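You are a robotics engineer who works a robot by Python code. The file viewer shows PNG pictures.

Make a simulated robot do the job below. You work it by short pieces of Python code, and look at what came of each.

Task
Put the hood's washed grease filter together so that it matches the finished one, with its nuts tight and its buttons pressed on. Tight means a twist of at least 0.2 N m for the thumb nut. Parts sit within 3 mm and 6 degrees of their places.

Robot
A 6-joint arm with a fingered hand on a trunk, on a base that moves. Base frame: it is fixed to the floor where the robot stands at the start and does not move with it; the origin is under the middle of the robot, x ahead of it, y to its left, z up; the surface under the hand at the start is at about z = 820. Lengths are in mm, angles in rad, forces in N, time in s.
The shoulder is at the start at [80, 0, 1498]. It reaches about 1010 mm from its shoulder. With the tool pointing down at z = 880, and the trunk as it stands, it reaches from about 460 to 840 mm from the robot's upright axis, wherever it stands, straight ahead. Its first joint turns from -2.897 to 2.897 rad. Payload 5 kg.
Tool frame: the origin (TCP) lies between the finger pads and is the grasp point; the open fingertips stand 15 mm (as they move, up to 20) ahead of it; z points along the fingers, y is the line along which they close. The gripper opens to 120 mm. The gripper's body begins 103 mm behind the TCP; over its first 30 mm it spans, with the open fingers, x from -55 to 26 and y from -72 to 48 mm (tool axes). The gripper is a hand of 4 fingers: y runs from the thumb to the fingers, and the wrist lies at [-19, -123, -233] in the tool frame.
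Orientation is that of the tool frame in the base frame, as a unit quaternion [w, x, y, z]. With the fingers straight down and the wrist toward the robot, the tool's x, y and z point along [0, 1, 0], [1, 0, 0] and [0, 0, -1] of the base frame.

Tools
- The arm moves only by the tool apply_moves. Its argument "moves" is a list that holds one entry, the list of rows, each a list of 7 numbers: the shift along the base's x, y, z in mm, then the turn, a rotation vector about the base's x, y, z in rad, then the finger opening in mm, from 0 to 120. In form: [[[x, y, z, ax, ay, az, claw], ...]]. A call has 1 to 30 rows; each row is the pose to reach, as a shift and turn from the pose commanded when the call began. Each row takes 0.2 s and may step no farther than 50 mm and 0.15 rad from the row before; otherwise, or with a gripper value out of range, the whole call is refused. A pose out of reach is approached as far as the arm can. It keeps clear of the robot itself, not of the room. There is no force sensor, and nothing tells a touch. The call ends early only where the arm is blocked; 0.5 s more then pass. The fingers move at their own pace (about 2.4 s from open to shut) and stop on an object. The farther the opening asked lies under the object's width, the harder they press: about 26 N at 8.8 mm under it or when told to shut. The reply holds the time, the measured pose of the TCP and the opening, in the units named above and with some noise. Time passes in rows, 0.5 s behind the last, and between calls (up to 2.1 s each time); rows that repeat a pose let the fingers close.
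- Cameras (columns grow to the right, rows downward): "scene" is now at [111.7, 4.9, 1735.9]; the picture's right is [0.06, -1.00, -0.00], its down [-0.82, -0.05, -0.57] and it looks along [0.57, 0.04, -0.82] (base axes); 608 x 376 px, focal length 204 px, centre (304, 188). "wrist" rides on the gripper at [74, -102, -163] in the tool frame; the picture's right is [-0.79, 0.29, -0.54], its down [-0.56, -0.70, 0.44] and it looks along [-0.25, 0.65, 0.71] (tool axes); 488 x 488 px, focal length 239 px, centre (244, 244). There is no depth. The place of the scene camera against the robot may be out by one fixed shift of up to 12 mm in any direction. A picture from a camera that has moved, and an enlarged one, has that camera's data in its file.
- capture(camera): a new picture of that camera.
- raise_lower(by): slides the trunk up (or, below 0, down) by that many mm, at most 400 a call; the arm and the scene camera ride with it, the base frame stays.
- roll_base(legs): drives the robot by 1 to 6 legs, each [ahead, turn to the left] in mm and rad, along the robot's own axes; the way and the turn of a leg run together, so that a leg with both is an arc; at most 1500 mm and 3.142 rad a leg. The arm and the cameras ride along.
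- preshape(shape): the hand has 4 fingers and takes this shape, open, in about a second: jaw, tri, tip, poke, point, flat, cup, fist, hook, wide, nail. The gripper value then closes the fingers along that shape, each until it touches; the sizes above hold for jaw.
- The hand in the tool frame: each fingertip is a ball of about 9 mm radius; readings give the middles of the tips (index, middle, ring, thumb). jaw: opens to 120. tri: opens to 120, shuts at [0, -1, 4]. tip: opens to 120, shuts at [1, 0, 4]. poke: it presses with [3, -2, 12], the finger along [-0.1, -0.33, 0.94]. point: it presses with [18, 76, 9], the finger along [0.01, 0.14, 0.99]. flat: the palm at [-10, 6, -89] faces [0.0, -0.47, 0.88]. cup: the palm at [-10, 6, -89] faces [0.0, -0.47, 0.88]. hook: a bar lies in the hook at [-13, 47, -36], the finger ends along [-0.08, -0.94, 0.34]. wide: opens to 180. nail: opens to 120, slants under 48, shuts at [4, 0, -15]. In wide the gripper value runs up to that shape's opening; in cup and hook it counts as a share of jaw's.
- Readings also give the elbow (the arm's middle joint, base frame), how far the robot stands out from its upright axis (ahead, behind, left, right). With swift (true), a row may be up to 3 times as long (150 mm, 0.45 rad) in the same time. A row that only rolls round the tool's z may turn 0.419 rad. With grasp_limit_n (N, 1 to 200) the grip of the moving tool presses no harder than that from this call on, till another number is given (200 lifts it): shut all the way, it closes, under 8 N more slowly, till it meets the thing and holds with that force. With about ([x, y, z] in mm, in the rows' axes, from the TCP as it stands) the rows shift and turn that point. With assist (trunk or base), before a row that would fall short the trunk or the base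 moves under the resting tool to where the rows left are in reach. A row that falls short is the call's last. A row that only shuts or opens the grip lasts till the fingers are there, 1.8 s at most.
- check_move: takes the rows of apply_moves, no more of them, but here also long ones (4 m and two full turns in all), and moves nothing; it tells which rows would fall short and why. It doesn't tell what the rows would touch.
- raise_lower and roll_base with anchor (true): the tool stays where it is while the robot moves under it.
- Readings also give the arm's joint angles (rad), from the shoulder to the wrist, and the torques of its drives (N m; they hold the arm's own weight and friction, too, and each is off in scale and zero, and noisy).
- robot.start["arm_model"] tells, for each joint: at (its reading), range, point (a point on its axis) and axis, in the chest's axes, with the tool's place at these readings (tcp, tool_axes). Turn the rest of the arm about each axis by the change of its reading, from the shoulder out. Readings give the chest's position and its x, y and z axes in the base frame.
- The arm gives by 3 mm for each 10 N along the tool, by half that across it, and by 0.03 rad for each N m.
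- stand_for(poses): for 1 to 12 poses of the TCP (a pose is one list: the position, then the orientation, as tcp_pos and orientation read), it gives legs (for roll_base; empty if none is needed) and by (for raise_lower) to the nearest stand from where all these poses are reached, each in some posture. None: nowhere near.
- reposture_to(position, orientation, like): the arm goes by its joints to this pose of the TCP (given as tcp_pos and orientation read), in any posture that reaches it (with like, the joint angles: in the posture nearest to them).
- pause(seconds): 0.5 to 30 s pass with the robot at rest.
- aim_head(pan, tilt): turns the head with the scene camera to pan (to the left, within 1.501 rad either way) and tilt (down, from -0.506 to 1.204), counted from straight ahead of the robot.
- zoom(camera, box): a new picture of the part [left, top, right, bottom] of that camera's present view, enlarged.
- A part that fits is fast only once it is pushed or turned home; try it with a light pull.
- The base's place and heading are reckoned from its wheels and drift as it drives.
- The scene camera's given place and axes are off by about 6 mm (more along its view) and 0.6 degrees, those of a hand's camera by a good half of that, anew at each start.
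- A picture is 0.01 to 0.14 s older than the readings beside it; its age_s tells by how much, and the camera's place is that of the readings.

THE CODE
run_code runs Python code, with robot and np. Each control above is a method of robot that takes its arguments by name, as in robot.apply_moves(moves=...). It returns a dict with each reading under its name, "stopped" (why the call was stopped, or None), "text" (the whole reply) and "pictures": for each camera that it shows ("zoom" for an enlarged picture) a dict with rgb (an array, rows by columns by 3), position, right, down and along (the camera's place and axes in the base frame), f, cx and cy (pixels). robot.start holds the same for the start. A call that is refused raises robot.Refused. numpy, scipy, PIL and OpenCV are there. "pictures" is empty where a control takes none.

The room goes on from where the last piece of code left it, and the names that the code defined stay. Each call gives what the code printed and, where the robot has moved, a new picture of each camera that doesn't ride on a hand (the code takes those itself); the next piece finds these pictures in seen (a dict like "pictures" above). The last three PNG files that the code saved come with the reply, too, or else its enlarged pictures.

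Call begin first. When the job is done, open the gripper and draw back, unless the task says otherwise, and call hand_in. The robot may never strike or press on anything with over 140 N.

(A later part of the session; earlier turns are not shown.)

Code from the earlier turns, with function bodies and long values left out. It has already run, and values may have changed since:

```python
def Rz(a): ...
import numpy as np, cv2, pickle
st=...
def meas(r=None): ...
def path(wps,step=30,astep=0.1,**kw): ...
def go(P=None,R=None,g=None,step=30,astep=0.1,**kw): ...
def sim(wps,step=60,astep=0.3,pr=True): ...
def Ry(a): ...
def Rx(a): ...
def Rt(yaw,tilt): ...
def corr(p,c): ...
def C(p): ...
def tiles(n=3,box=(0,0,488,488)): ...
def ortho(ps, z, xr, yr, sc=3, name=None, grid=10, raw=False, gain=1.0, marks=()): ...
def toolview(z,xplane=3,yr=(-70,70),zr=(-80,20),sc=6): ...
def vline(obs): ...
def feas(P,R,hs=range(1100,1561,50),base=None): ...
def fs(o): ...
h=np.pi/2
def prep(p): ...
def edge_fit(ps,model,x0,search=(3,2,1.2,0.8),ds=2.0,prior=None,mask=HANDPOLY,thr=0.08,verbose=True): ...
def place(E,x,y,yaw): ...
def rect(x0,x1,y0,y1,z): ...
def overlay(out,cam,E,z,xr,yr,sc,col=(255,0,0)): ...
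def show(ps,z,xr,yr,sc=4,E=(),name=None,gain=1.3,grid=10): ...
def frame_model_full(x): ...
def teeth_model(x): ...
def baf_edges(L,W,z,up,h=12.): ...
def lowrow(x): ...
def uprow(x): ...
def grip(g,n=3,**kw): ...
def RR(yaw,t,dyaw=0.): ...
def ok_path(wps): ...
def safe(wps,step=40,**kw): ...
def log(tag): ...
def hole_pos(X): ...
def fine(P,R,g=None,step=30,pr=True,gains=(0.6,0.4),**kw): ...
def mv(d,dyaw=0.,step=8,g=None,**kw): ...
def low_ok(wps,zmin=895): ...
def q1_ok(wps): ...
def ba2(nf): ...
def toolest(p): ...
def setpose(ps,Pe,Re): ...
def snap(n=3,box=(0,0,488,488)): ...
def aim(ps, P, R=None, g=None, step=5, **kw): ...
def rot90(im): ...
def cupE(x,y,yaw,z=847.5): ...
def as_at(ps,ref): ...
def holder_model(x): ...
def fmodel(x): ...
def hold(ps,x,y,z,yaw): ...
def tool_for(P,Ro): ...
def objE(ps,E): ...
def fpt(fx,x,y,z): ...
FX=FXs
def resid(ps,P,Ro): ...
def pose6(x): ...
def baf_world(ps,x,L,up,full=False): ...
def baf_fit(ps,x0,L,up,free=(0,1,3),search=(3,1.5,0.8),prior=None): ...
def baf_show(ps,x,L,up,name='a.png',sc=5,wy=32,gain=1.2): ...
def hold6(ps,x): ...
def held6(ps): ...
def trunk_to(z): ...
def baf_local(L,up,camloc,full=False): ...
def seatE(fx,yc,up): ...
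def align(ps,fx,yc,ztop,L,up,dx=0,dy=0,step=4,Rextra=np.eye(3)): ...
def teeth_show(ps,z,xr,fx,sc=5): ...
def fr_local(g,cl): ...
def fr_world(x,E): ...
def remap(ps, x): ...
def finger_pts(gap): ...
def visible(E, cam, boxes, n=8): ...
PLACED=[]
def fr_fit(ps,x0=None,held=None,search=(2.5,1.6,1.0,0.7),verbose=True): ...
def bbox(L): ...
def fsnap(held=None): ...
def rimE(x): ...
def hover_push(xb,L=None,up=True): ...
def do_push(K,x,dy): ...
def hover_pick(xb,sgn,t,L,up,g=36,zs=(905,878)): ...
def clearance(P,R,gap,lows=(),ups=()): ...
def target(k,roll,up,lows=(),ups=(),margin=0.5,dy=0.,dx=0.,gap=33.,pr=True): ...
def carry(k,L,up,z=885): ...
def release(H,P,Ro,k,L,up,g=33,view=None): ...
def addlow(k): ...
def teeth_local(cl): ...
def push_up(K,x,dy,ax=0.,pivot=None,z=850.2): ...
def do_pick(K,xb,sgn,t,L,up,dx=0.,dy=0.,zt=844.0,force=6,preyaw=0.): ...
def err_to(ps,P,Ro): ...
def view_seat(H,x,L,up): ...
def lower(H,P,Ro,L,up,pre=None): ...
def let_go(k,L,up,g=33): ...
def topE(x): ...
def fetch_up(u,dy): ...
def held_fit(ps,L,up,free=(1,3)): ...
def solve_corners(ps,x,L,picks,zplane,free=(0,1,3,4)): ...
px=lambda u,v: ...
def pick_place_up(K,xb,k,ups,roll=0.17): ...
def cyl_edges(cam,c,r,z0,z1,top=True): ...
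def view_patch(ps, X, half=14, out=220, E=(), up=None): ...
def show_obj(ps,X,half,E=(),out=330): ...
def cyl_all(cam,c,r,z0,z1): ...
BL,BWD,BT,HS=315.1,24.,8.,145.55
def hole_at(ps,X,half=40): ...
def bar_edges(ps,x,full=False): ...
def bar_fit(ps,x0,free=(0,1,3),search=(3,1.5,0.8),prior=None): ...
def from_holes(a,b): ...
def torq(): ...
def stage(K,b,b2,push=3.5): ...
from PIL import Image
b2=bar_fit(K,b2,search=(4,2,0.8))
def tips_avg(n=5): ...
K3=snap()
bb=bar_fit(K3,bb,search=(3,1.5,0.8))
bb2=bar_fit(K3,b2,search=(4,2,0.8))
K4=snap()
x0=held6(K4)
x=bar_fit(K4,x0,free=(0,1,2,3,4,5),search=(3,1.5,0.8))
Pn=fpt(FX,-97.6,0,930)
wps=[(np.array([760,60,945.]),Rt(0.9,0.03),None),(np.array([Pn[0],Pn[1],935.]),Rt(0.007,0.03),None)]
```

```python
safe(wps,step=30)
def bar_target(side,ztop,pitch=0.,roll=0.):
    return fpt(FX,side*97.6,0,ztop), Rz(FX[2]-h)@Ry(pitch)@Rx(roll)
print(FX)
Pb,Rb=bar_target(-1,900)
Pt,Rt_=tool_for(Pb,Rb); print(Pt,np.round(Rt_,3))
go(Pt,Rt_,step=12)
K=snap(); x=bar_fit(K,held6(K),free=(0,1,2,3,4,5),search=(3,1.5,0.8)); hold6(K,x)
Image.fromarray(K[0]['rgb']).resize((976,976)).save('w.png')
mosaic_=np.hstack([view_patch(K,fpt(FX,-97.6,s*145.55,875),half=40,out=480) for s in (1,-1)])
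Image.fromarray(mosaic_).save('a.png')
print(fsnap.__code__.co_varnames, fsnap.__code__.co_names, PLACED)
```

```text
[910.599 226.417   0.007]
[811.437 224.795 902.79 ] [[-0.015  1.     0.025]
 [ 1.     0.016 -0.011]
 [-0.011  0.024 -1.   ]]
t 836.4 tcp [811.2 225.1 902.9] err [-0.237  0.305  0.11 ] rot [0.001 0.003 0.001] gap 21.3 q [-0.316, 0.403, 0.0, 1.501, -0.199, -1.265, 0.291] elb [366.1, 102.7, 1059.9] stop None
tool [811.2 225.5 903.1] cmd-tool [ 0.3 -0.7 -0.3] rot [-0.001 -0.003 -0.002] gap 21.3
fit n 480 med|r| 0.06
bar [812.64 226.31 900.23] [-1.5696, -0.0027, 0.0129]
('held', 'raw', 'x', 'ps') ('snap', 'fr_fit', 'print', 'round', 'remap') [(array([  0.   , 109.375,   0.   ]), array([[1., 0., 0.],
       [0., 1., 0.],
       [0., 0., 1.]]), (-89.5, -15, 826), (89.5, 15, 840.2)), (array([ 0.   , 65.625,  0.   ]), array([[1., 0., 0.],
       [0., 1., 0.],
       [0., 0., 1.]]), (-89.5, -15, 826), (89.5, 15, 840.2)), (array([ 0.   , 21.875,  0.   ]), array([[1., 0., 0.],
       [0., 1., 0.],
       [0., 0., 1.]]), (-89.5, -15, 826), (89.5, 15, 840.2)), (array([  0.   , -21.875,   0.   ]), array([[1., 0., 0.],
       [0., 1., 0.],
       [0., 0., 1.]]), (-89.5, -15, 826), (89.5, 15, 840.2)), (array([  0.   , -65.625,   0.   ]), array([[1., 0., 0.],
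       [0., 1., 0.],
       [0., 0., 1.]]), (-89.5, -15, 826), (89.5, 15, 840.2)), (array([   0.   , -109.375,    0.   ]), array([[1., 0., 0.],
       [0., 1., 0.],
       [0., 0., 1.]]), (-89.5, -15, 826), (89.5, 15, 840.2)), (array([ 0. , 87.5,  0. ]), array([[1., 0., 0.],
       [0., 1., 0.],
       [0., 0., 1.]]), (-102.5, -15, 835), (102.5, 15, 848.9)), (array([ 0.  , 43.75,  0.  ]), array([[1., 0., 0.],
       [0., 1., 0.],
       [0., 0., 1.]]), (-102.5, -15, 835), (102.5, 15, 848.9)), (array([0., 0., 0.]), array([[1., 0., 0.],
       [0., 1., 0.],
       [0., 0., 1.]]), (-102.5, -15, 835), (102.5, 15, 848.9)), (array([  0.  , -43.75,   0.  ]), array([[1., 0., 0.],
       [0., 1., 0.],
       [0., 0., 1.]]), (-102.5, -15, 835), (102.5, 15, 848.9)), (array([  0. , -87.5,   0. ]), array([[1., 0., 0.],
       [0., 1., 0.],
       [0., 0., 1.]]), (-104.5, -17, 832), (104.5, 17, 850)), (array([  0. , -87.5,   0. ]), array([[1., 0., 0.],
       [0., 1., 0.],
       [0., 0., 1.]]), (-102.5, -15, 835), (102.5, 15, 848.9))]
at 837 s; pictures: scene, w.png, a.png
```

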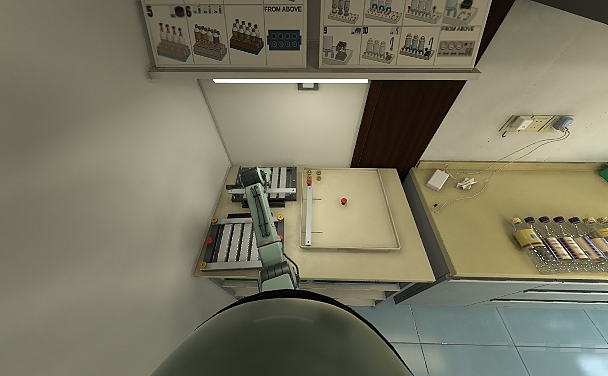

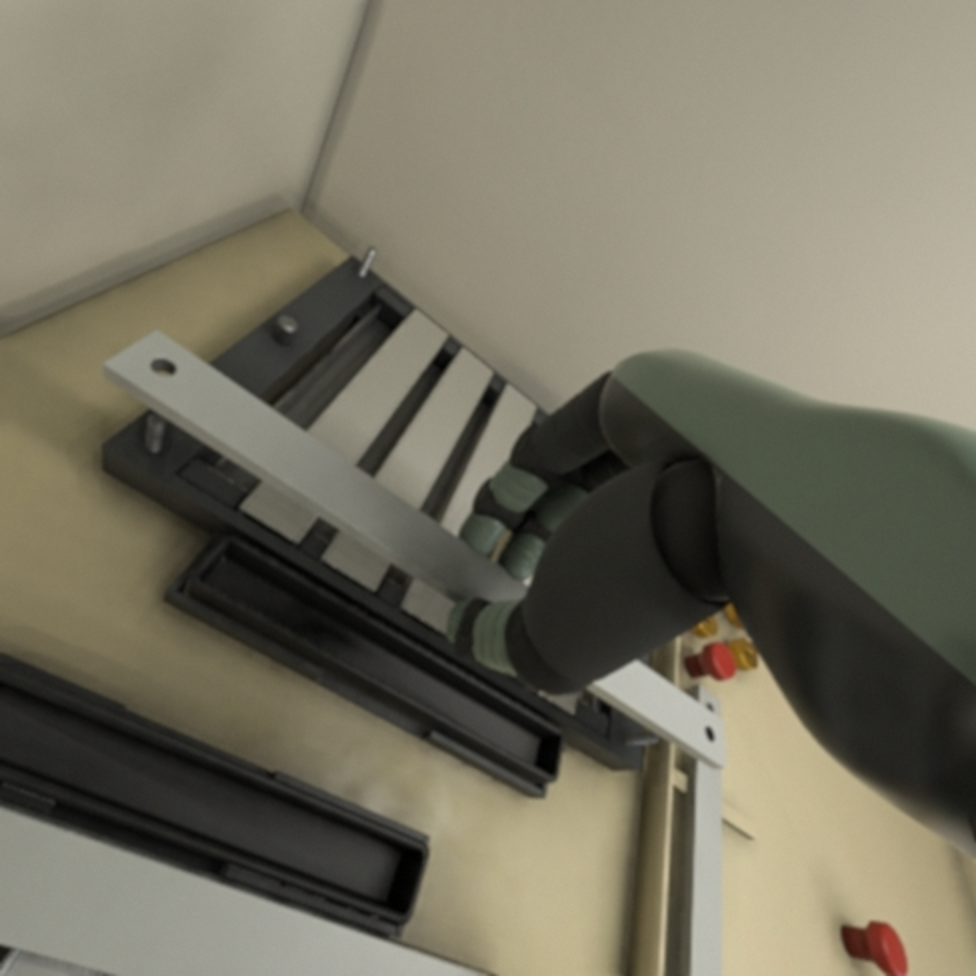

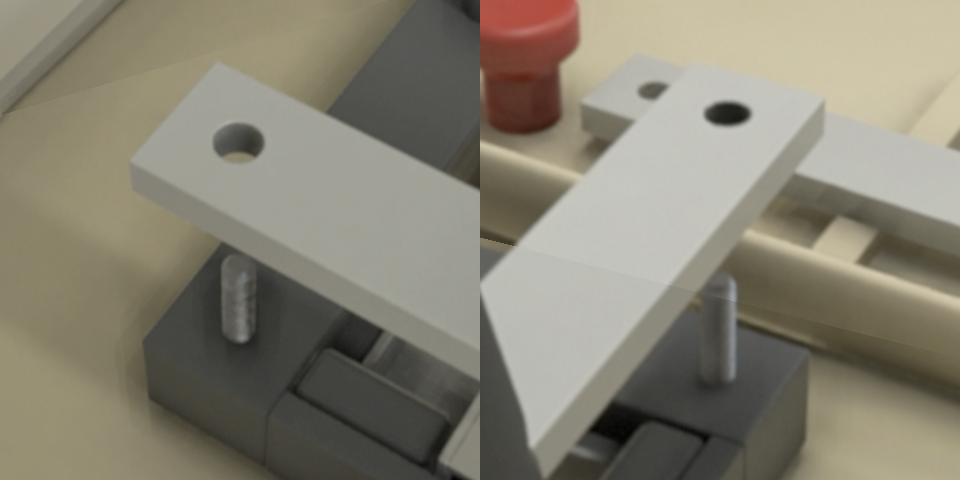

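```python
BOX=((-BL/2,-12,-8),(BL/2,12,0))
def stud_E(side,s,z0=846.3,z1=868.3,r=3.0):
    c=fpt(FX,side*97.6,s*145.55,0); E=[]
    for z,rr in ((z0,r),(z1-1.5,r)):
        a=np.linspace(0,2*np.pi,17); pts=np.c_[c[0]+rr*np.cos(a),c[1]+rr*np.sin(a),np.full(17,z)]
        E+=[(pts[i],pts[i+1]) for i in range(16)]
    return E
def bsnap(side,pic=True,free=(0,1,2,3,4,5)):
    K=fsnap(held=BOX); x=bar_fit(K,held6(K),free=free,search=(3,1.5,0.8)); hold6(K,x)
    P,Ro=pose6(x); out=[]
    for s in (1,-1):
        hb=P+Ro@np.array([-s*HS/2 if HS>200 else -s*HS,0,-8]); c=fpt(FX,side*97.6,s*145.55,868.3); out.append(hb-c)
    print('hole bottom - stud top: L',np.round(out[0],2),'R',np.round(out[1],2))
    if pic:
        E=[tuple(e) for e in bar_edges(K,x,True)]
        ims=[]
        for s in (1,-1):
            c=fpt(FX,side*97.6,s*145.55,(846+x[2])/2); hf=max(22,(x[2]-846)/2+10)
            ims.append(np.vstack([view_patch(K,c,half=hf,out=500,E=E+stud_E(side,s)),view_patch(K,c,half=hf,out=500)]))
        Image.fromarray(np.hstack(ims)).save('a.png')
    return K,x,out
print(HS)
K,x,o=bsnap(-1)
```

```text
145.55
tool [811.2 225.5 903.1] cmd-tool [ 0.3 -0.7 -0.3] rot [-0.001 -0.003 -0.002] gap 21.3
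fit n 1089 med|r| 0.05
frame [911.018 226.882  -1.539   0.007  -0.     -0.   ]
fit n 479 med|r| 0.06
bar [812.24 225.87 901.77] [-1.5691, -0.0027, 0.0135]
hole bottom - stud top: L [ 0.17  0.15 25.08] R [-1.48  0.15 25.86]
at 837 s; pictures: scene, a.png
```

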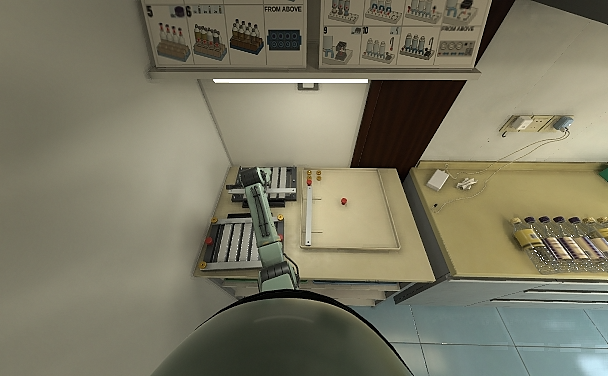

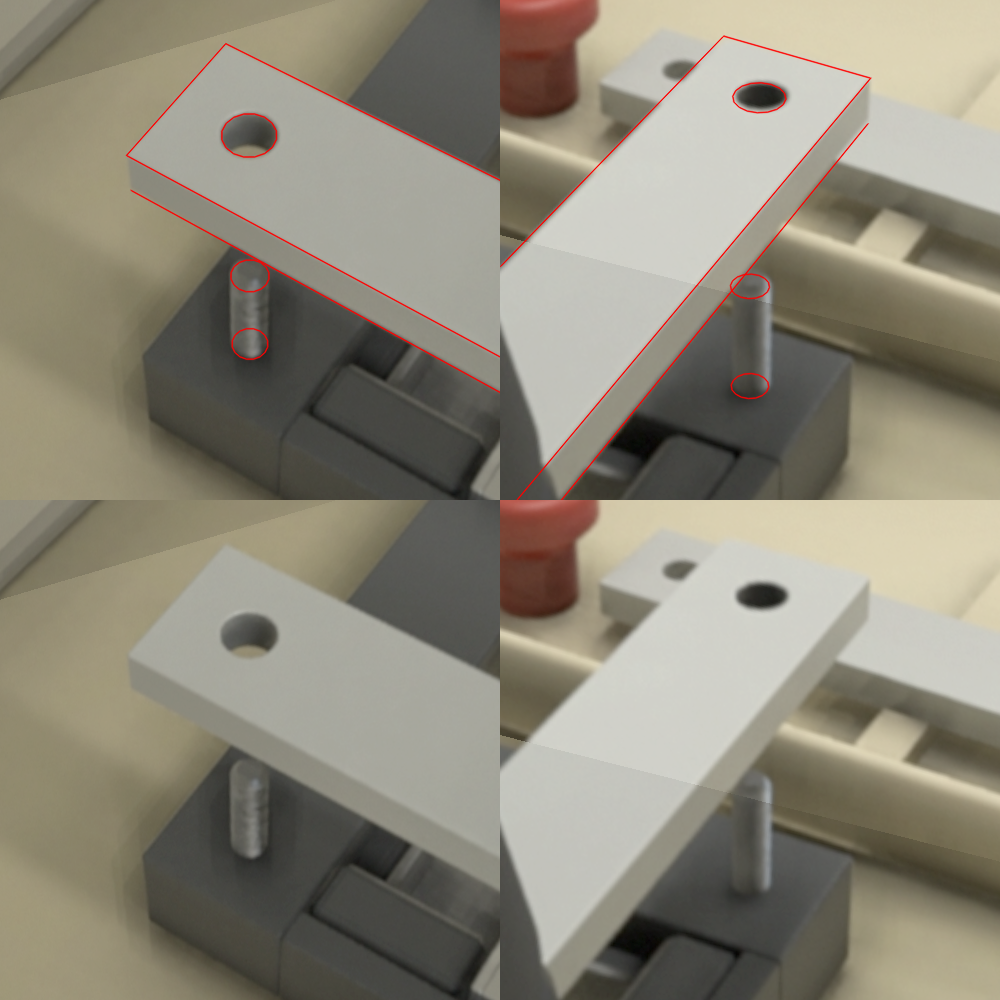

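```python
def bar_to(K,side,ztop,step=6,pitch=0.,d=(0,0,0)):
    Pb,Rb=bar_target(side,ztop,pitch); Pt,Rt_=tool_for(Pb+np.array(d,float),Rb); aim(K,Pt,Rt_,step=step)
bar_to(K,-1,880)
K,x,o=bsnap(-1)
```

```text
tool [812.8 224.2 882. ] cmd-tool [-0.5  0.4 -1. ] rot [ 0.003 -0.006  0.003] gap 21.3
fit n 1081 med|r| 0.07
frame [911.864 226.259  -0.61    0.008  -0.001   0.   ]
fit n 508 med|r| 0.05
bar [812.94 225.31 879.85] [-1.5706, -0.0039, -0.0045]
hole bottom - stud top: L [ 0.94 -0.42  2.98] R [-1.14 -0.42  4.12]
at 839 s; pictures: scene, a.png
```

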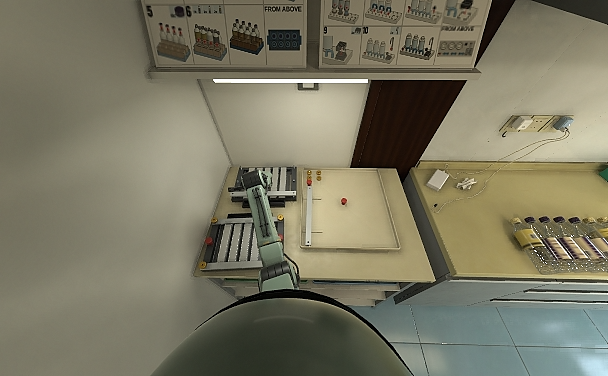

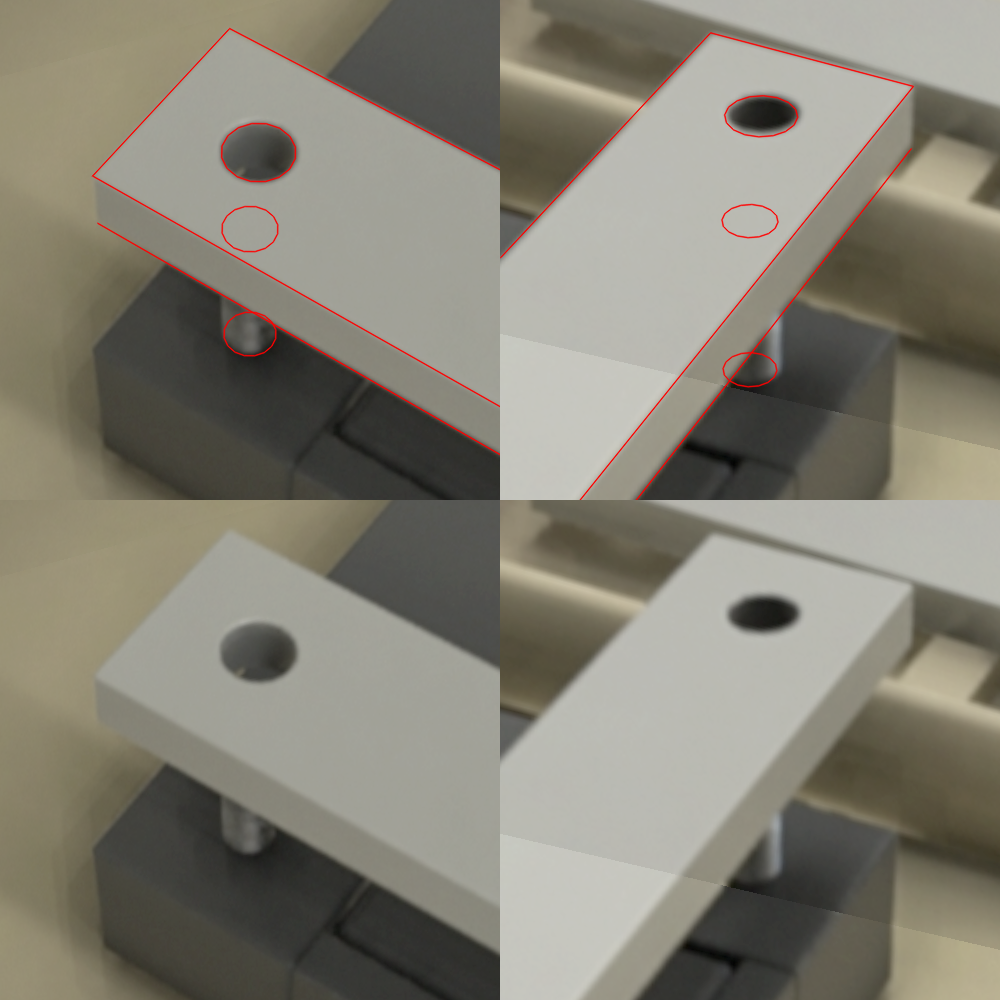

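```python
bar_to(K,-1,878.5)
K,x,o=bsnap(-1)
```

```text
tool [813.2 224.8 880.2] cmd-tool [-0.9  0.2 -0.6] rot [ 0.    -0.004 -0.004] gap 21.3
fit n 1089 med|r| 0.05
frame [911.632 226.39   -1.441   0.007  -0.001   0.   ]
fit n 514 med|r| 0.06
bar [813.5  225.59 878.96] [-1.5552, 0.0021, 0.0016]
hole bottom - stud top: L [-0.69 -0.11  2.97] R [ 1.71 -0.08  2.36]
at 840 s; pictures: scene, a.png
```

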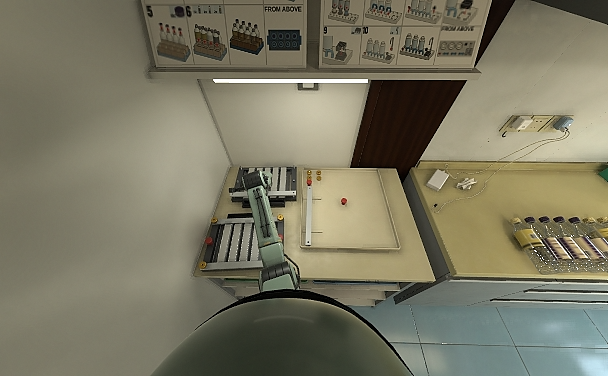

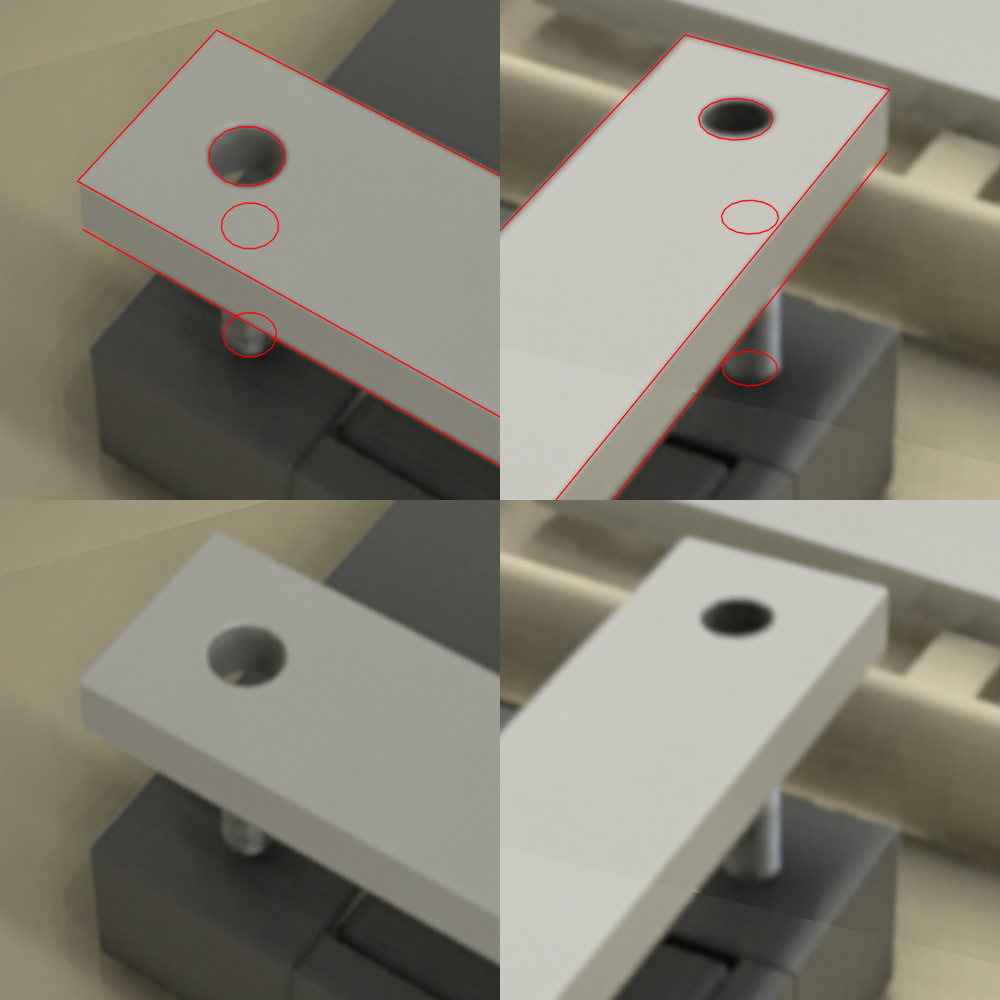

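```python
go(st.P+[-0.5,0.1,-2.0],Rz(-0.004)@st.R,quiet=True)
K,x,o=bsnap(-1)
```

```text
tool [812.2 224.9 878.6] cmd-tool [-0.3  0.2 -0.9] rot [ 0.001 -0.004  0.002] gap 21.3
fit n 1072 med|r| 0.07
frame [911.605 226.338  -1.395   0.007  -0.001  -0.   ]
fit n 509 med|r| 0.06
bar [812.47 225.67 877.36] [-1.5647, 0.002, 0.0005]
hole bottom - stud top: L [-0.35 -0.01  1.34] R [-0.7  -0.01  0.77]
at 841 s; pictures: scene, a.png
```

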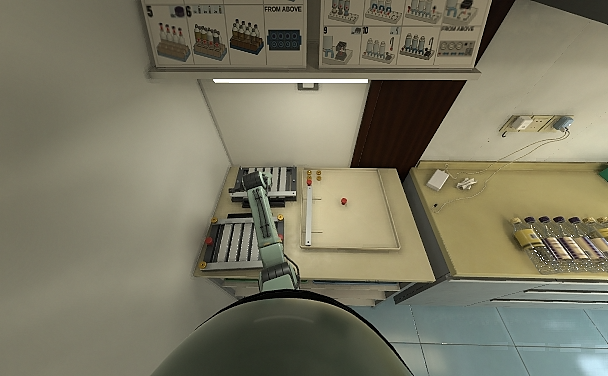

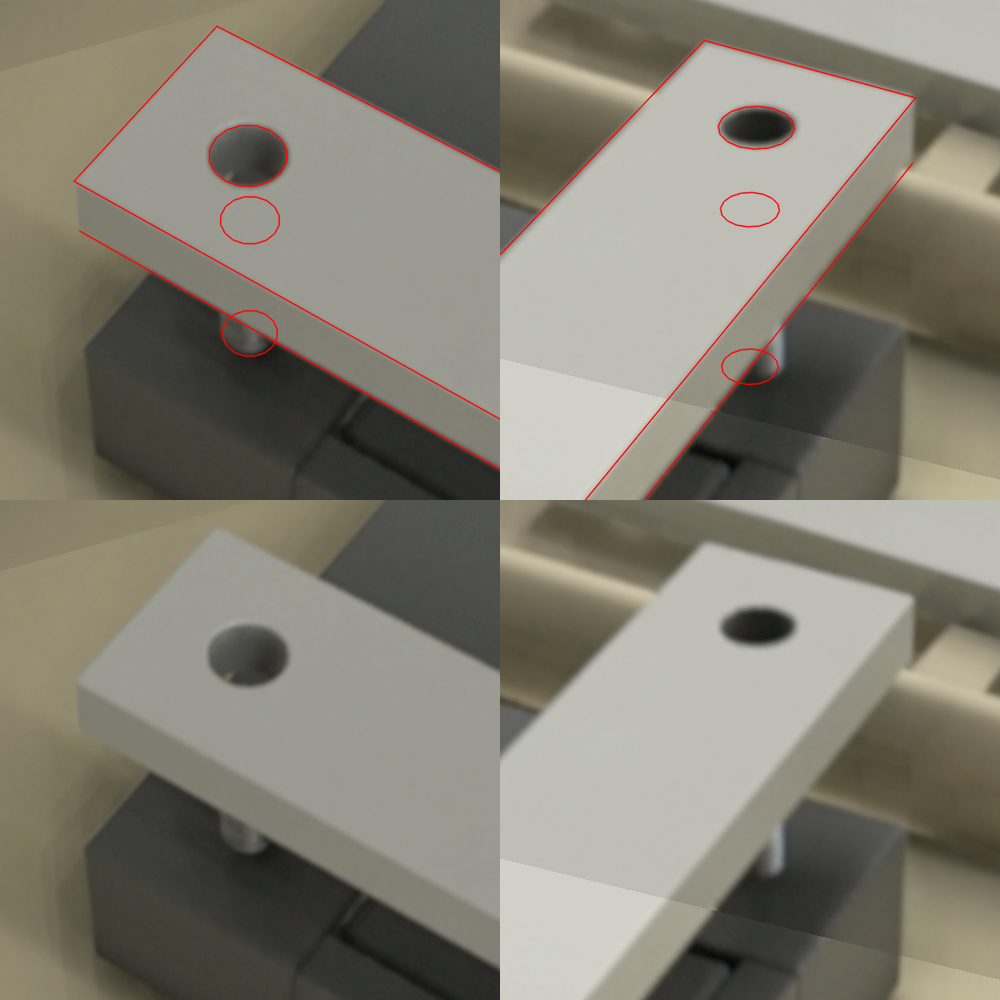

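```python
go(st.P+[0.2,0,-6.0],step=1.5,quiet=True)
K,x,o=bsnap(-1)
```

```text
tool [811.6 225.7 871.6] cmd-tool [ 0.4 -0.6  0.1] rot [-0.001 -0.005  0.001] gap 21.0
fit n 1067 med|r| 0.07
frame [910.426 227.128  -2.058   0.008   0.     -0.   ]
fit n 510 med|r| 0.04
bar [813.08 225.74 871.05] [-1.5627, 0.0237, -0.0069]
hole bottom - stud top: L [-0.09  0.19 -1.81] R [ 0.13  0.27 -8.69]
at 843 s; pictures: scene, a.png
```

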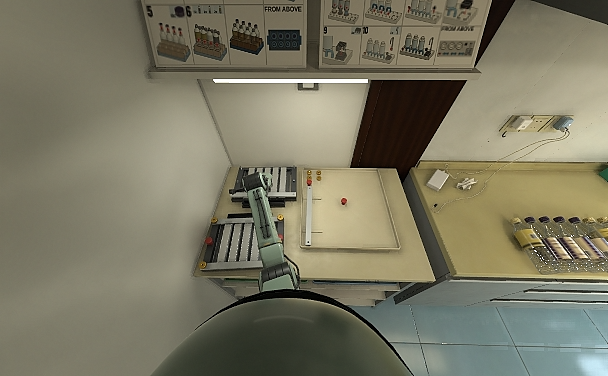

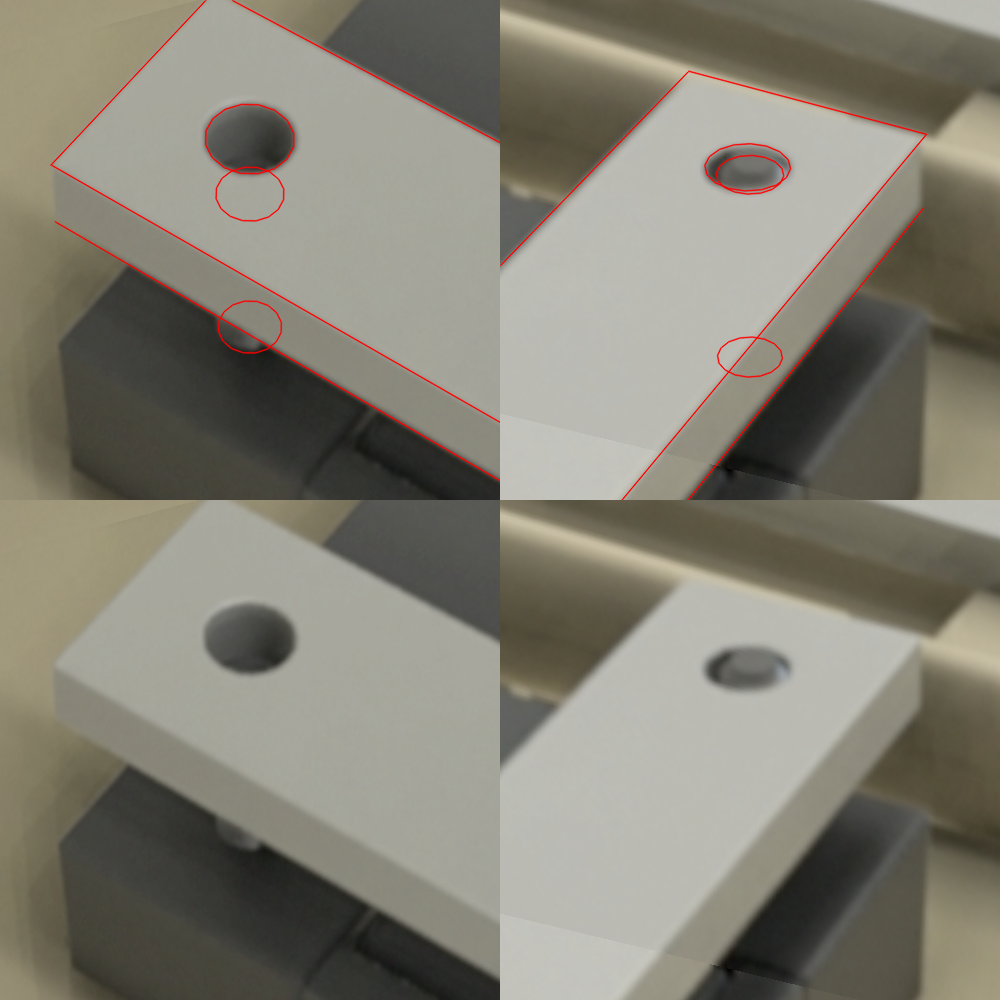

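```python
go(st.P+[0.2,-0.2,-2.0],Rx(-0.024)@st.R,step=1.0,astep=0.008,quiet=True)
K,x,o=bsnap(-1)
```

```text
tool [813.1 225.6 871.1] cmd-tool [-0.9 -0.7 -1.4] rot [-0.003 -0.006  0.004] gap 21.0
fit n 1084 med|r| 0.07
frame [911.154 227.125  -0.744   0.007   0.001  -0.001]
fit n 511 med|r| 0.05
bar [813.65 225.15 869.31] [-1.5637, 0.0077, -0.0114]
hole bottom - stud top: L [ 0.6  -0.49 -5.87] R [ 0.52 -0.48 -8.1 ]
at 845 s; pictures: scene, a.png
```

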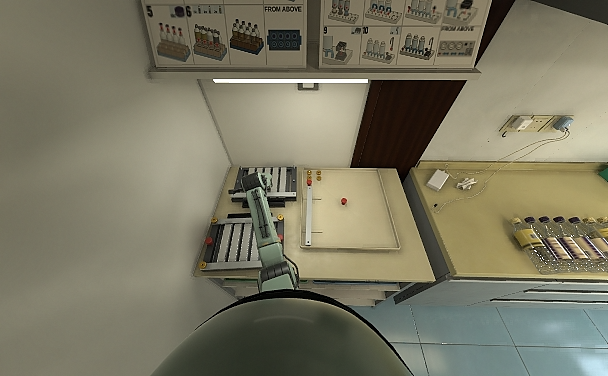

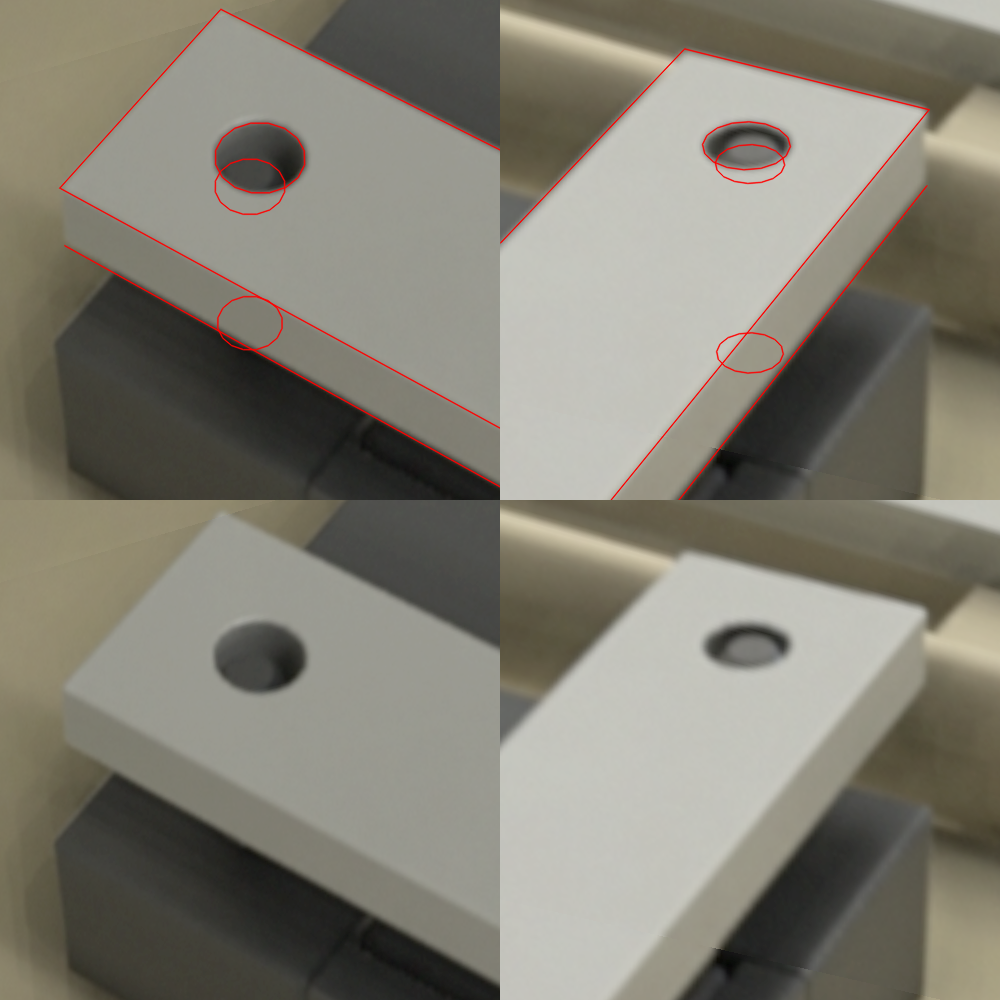

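```python
go(st.P+[-0.3,0.2,-6.0],Rx(-0.006)@st.R,step=1.5,quiet=True)
K,x,o=bsnap(-1,pic=False)
if max(o[0][2],o[1][2])<-8:
    grip(40); go(st.P+[0,0,30],step=10,quiet=True)
    K=fsnap(); 
    x=bar_fit(K,np.array([*fpt(FX,-97.6,0,856.9),FX[2]-h,0,0]),free=(0,1,2,3,4,5),search=(3,1.5,0.8))
    E=[tuple(e) for e in bar_edges(K,x,True)]
    Image.fromarray(np.hstack([view_patch(K,fpt(FX,-97.6,s*145.55,856),half=25,out=500,E=E) for s in (1,-1)])).save('a.png')
    Image.fromarray(K[0]['rgb']).resize((976,976)).save('w.png')
```

```text
tool [812.3 224.8 864.7] cmd-tool [-0.4  0.3 -1. ] rot [-0.001 -0.005 -0.002] gap 21.0
fit n 980 med|r| 0.05
frame [910.615 226.466  -0.525   0.008  -0.     -0.   ]
fit n 523 med|r| 0.01
bar [813.46 225.13 862.73] [-1.5602, -0.0051, -0.0101]
hole bottom - stud top: L [ -0.1   -0.62 -14.31] R [  0.85  -0.61 -12.82]
gap 38.2 tips [11.3, 29.2, 4.7] [0.0, -29.7, 4.0] tcp [812.6, 225.5, 864.6]
tool [813.2 225.3 894.9] cmd-tool [-1.3 -0.2 -1.2] rot [-0.002 -0.007 -0.003] gap 38.2
fit n 986 med|r| 0.05
frame [910.424 227.105  -1.596   0.008   0.001   0.   ]
fit n 477 med|r| 0.07
bar [810.46 223.67 859.78] [-1.5608, 0.0017, 0.4198]
at 850 s; pictures: scene, a.png, w.png
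```

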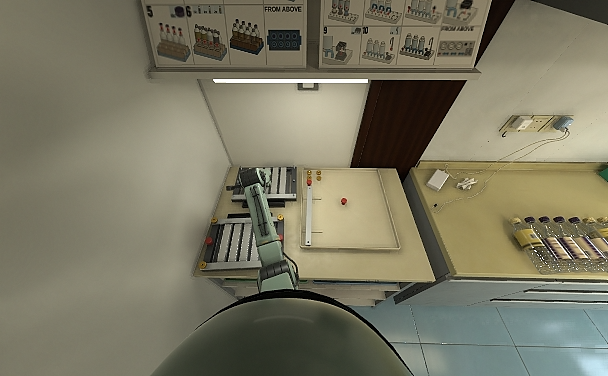

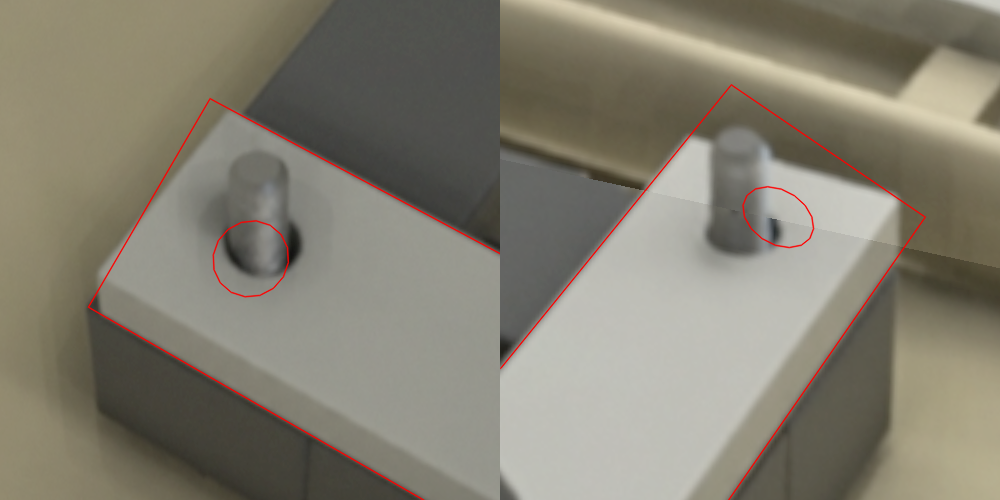

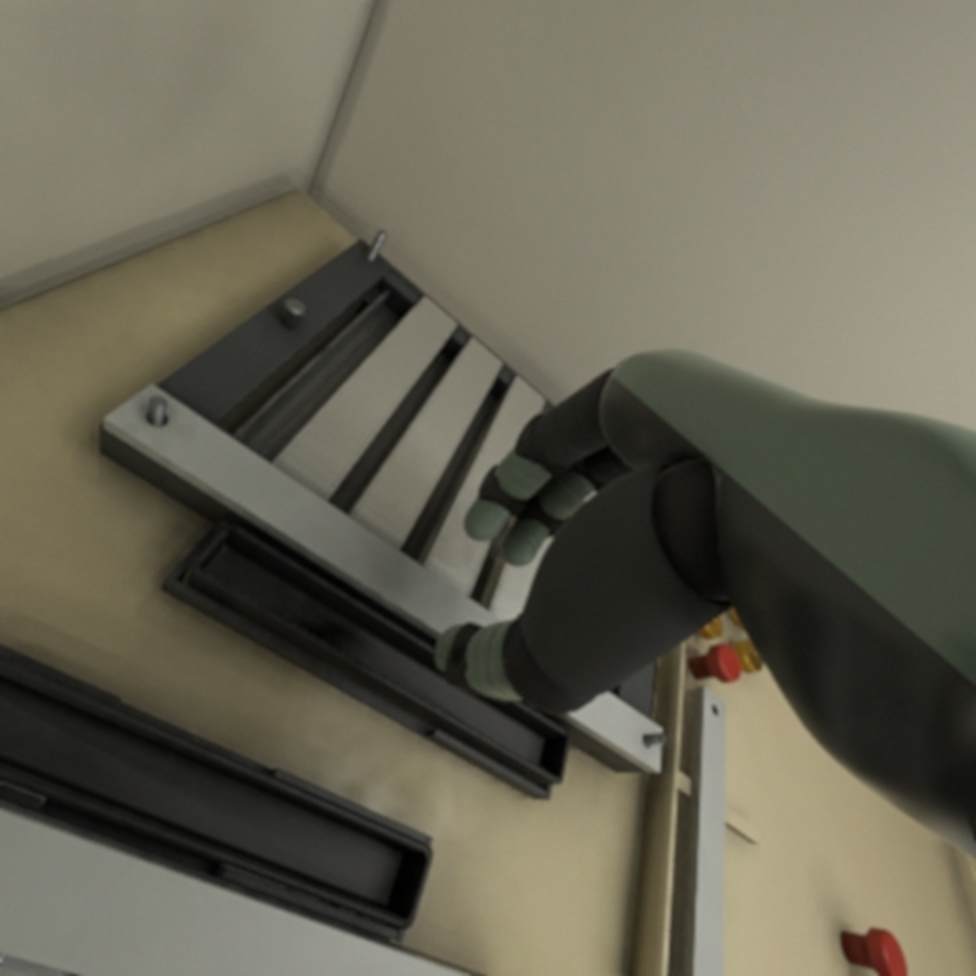

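```python
for z0 in (854.3,856.9):
    x=bar_fit(K,np.array([*fpt(FX,-97.6,0,z0),FX[2]-h,0,0]),free=(0,1,2,3,4),search=(2,1.2,0.8))
E=[tuple(e) for e in bar_edges(K,x,True)]
Image.fromarray(np.hstack([view_patch(K,fpt(FX,-97.6,s*145.55,856),half=25,out=500,E=E+stud_E(-1,s)) for s in (1,-1)])).save('a.png')
```

```text
fit n 320 med|r| 0.13
bar [810.41 221.64 857.03] [-1.5395, 0.0482, 0.0]
fit n 510 med|r| 0.08
bar [814.07 224.81 856.95] [-1.5629, -0.0025, 0.0]
at 850 s; pictures: a.png
```

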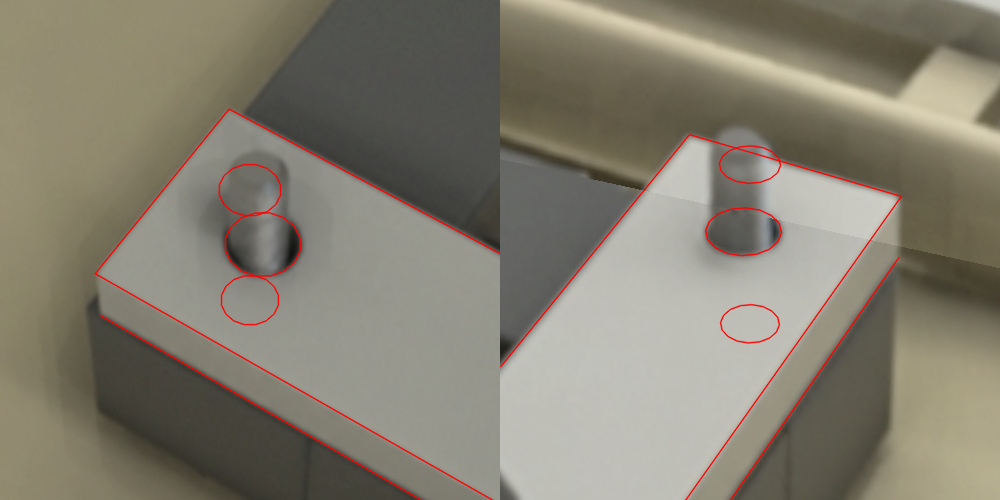

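```python
PLACED.append((np.array([-97.6,0,0.]),np.eye(3),(-12.5,-BL/2-.5,847),(12.5,BL/2+.5,857.2)))
go(st.P+[0,0,35],step=20,quiet=True)
safe([(np.array([760,80,945.]),Rt(0.8,0.03),60),(np.array([726,-16,920.]),Rt(h-0.05,0.03),60),(np.array([726,-16,880.]),Rt(h-0.05,0.03),60)])
K=snap(); b2=bar_fit(K,np.array([726,5.5,841.5,-0.05,0,0]),search=(3,1.5,0.8))
show(K,841.5,(550,940),(-70,70),sc=3,E=bar_edges(K,b2,True),name='a.png')
```

```text
tool [727.  -16.5 881.7] cmd-tool [-1.   0.5 -1.7] rot [ 0.007 -0.004 -0.002] gap 57.4
fit n 473 med|r| 0.1
bar [725.     6.18 841.5 ] [-0.0489, 0.0, 0.0]
at 855 s; pictures: scene, a.png
```

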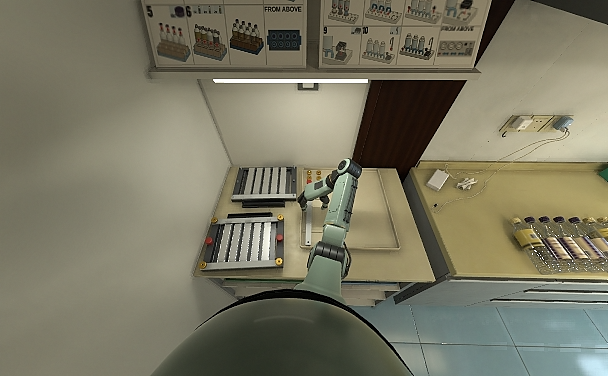

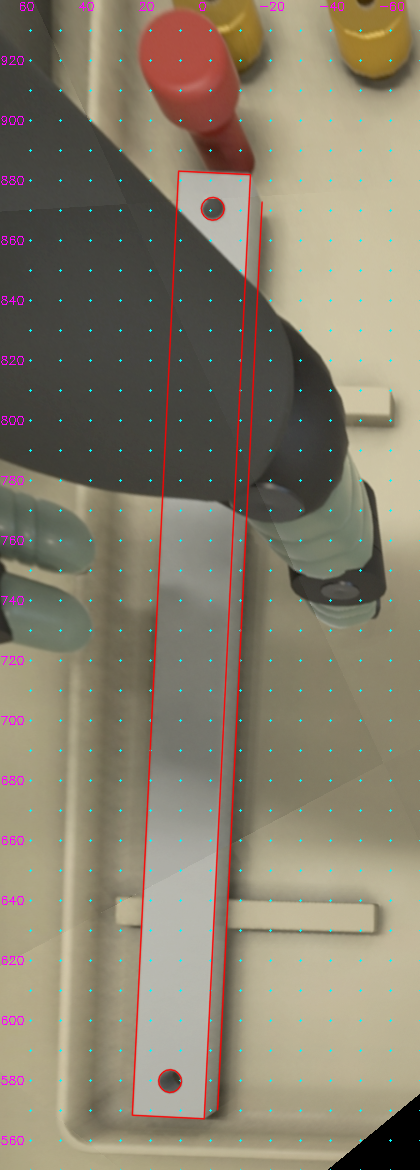

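```python
ft=np.array(st.last['fingertips']); print(ft)
Rp=Rt(h+b2[3],0.03); fc=np.array([0,(ft[0,1]+ft[1,1])/2,4.7])
Pt=np.array([b2[0],b2[1]+12+7.0,847.2])-Rp@fc
aim(K,Pt+[0,0,8],Rp,step=10); aim(K,Pt,Rp,step=3)
print(meas()[0]-st.P)
path([(st.P+[-0.15*k,-2.5*k,-1.0*k],None,None) for k in (1,2,3,4)],quiet=True)
K=snap(); bb=b2.copy(); bb[1]-=8.5; bb=bar_fit(K,bb,search=(3,1.5,0.8))
show(K,841.5,(550,940),(-70,70),sc=3,E=bar_edges(K,bb,True),name='a.png')
```

```text
[[ 11.4  38.7   5. ]
 [-11.1  39.    6.2]
 [-33.3  -7.3 -66. ]
 [ -0.6 -40.3   3.7]]
[ 1.874  1.065 -0.029]
tool [722.2 -23.3 847.4] cmd-tool [-0.9  0.1 -1.2] rot [ 0.006  0.    -0.005] gap 60.2
fit n 235 med|r| 0.18
bar [724.99  -2.06 841.5 ] [-0.054, 0.0, 0.0]
at 858 s; pictures: scene, a.png
```

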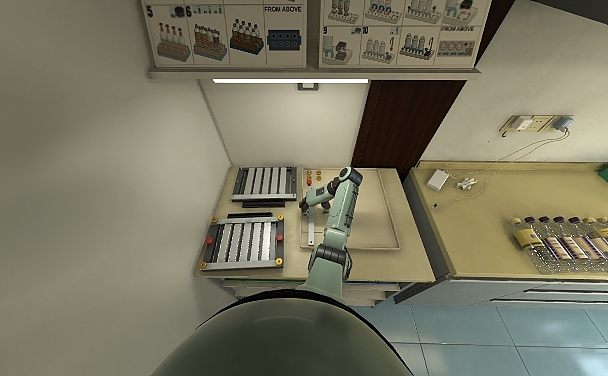

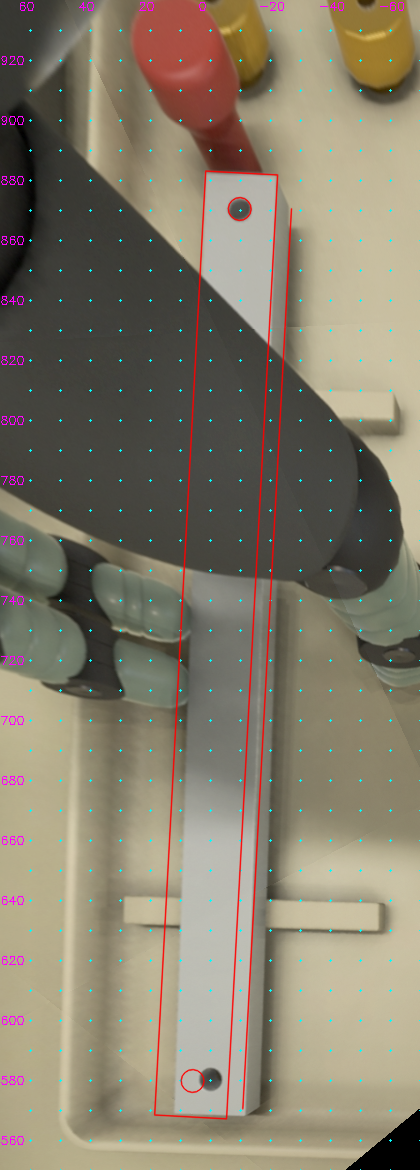

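```python
path([(st.P+[0,-3.7*k,-min(0.7*k,2)],None,None) for k in range(1,7)],quiet=True)
go(st.P+[0,3,0],quiet=True); go(st.P+[0,0,18],step=8,quiet=True)
go(st.P+[2,15,0],g=32,step=8,quiet=True); grip(32)
K=snap()
a_=hole_at(K,np.array([581,-22,841.5])); b_=hole_at(K,np.array([871,-31,841.5])); print(a_,b_)
bb=from_holes(a_,b_); print(bb); bb=bar_fit(K,bb,search=(3,1.5,0.8))
show(K,841.5,(550,940),(-80,60),sc=3,E=bar_edges(K,bb,True),name='a.png')
```

```text
gap 31.7 tips [10.7, 23.4, 5.1] [-0.4, -25.9, 3.4] tcp [724.0, -27.2, 861.8]
tool [723.4 -27.6 862.3] cmd-tool [-0.1  0.2 -0.2] rot [ 0.004  0.    -0.005] gap 32.2
({'position': array([ 639.777, -126.455, 1022.566]), 'right': array([0.783, 0.251, 0.569]), 'down': array([ 0.542, -0.724, -0.426]), 'along': array([ 0.306,  0.642, -0.703]), 'f': 1456.3, 'cx': 1243.2, 'cy': 502.0, 'age_s': 0.027, 'rgb': array([[[164, 153, 114],
        [162, 152, 113],
        [163, 153, 115],
        ...,
        [135, 123,  96],
        [135, 123,  95],
        [137, 124,  96]],

       [[164, 153, 114],
        [164, 153, 115],
        [164, 153, 115],
        ...,
        [135, 123,  96],
        [136, 125,  97],
        [136, 124,  97]],

       [[164, 152, 114],
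        [164, 153, 114],
        [163, 152, 114],
        ...,
        [136, 124,  97],
        [136, 125,  97],
        [136, 125,  98]],

       ...,

       [[171, 160, 127],
        [171, 161, 128],
        [172, 162, 128],
        ...,
        [172, 171, 162],
        [170, 170, 161],
        [170, 171, 161]],

       [[171, 160, 127],
        [169, 159, 125],
        [169, 160, 125],
        ...,
        [171, 171, 160],
        [171, 171, 161],
        [171, 171, 160]],

       [[168, 158, 125],
        [168, 159, 124],
        [168, 159, 123],
        ...,
        [172, 172, 161],
        [172, 172, 161],
        [172, 172, 161]]], shape=(488, 488, 3), dtype=uint8)}, (226.90701287172658, 248.0904349755881, 2973.0)) ({'position': array([ 639.777, -126.455, 1022.566]), 'right': array([0.783, 0.251, 0.569]), 'down': array([ 0.542, -0.724, -0.426]), 'along': array([ 0.306,  0.642, -0.703]), 'f': 1456.3, 'cx': -332.4, 'cy': -492.9, 'age_s': 0.027, 'rgb': array([[[ 48,  46,  42],
        [ 49,  47,  43],
        [ 47,  47,  43],
        ...,
        [116, 109,  87],
        [108, 101,  81],
        [102,  96,  76]],

       [[ 49,  48,  43],
        [ 49,  48,  44],
        [ 49,  48,  44],
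        ...,
        [123, 116,  94],
        [112, 106,  84],
        [105,  99,  78]],

       [[ 49,  49,  43],
        [ 49,  48,  43],
        [ 48,  48,  43],
        ...,
        [130, 123, 100],
        [120, 113,  91],
        [108, 103,  81]],

       ...,

       [[186, 176, 139],
        [187, 176, 141],
        [186, 175, 140],
        ...,
        [125,  95,  34],
        [126,  97,  35],
        [126,  97,  35]],

       [[187, 176, 139],
        [186, 175, 139],
        [186, 175, 140],
        ...,
        [126,  96,  35],
        [126,  97,  36],
        [125,  96,  34]],

       [[188, 177, 141],
        [188, 177, 141],
        [188, 176, 141],
        ...,
        [125,  95,  34],
        [125,  97,  35],
        [124,  96,  35]]], shape=(488, 488, 3), dtype=uint8)}, (240.86886724386721, 246.21699134199133, 898.0))
Traceback (most recent call last):
  File "code141", line 6, in <module>
    bb=from_holes(a_,b_); print(bb); bb=bar_fit(K,bb,search=(3,1.5,0.8))
ValueError: setting an array element with a sequence. The requested array has an inhomogeneous shape after 1 dimensions. The detected shape was (2,) + inhomogeneous part.
at 864 s; pictures: scene, 2822_zoom.png, 2823_zoom.png, 2824_zoom.png
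```

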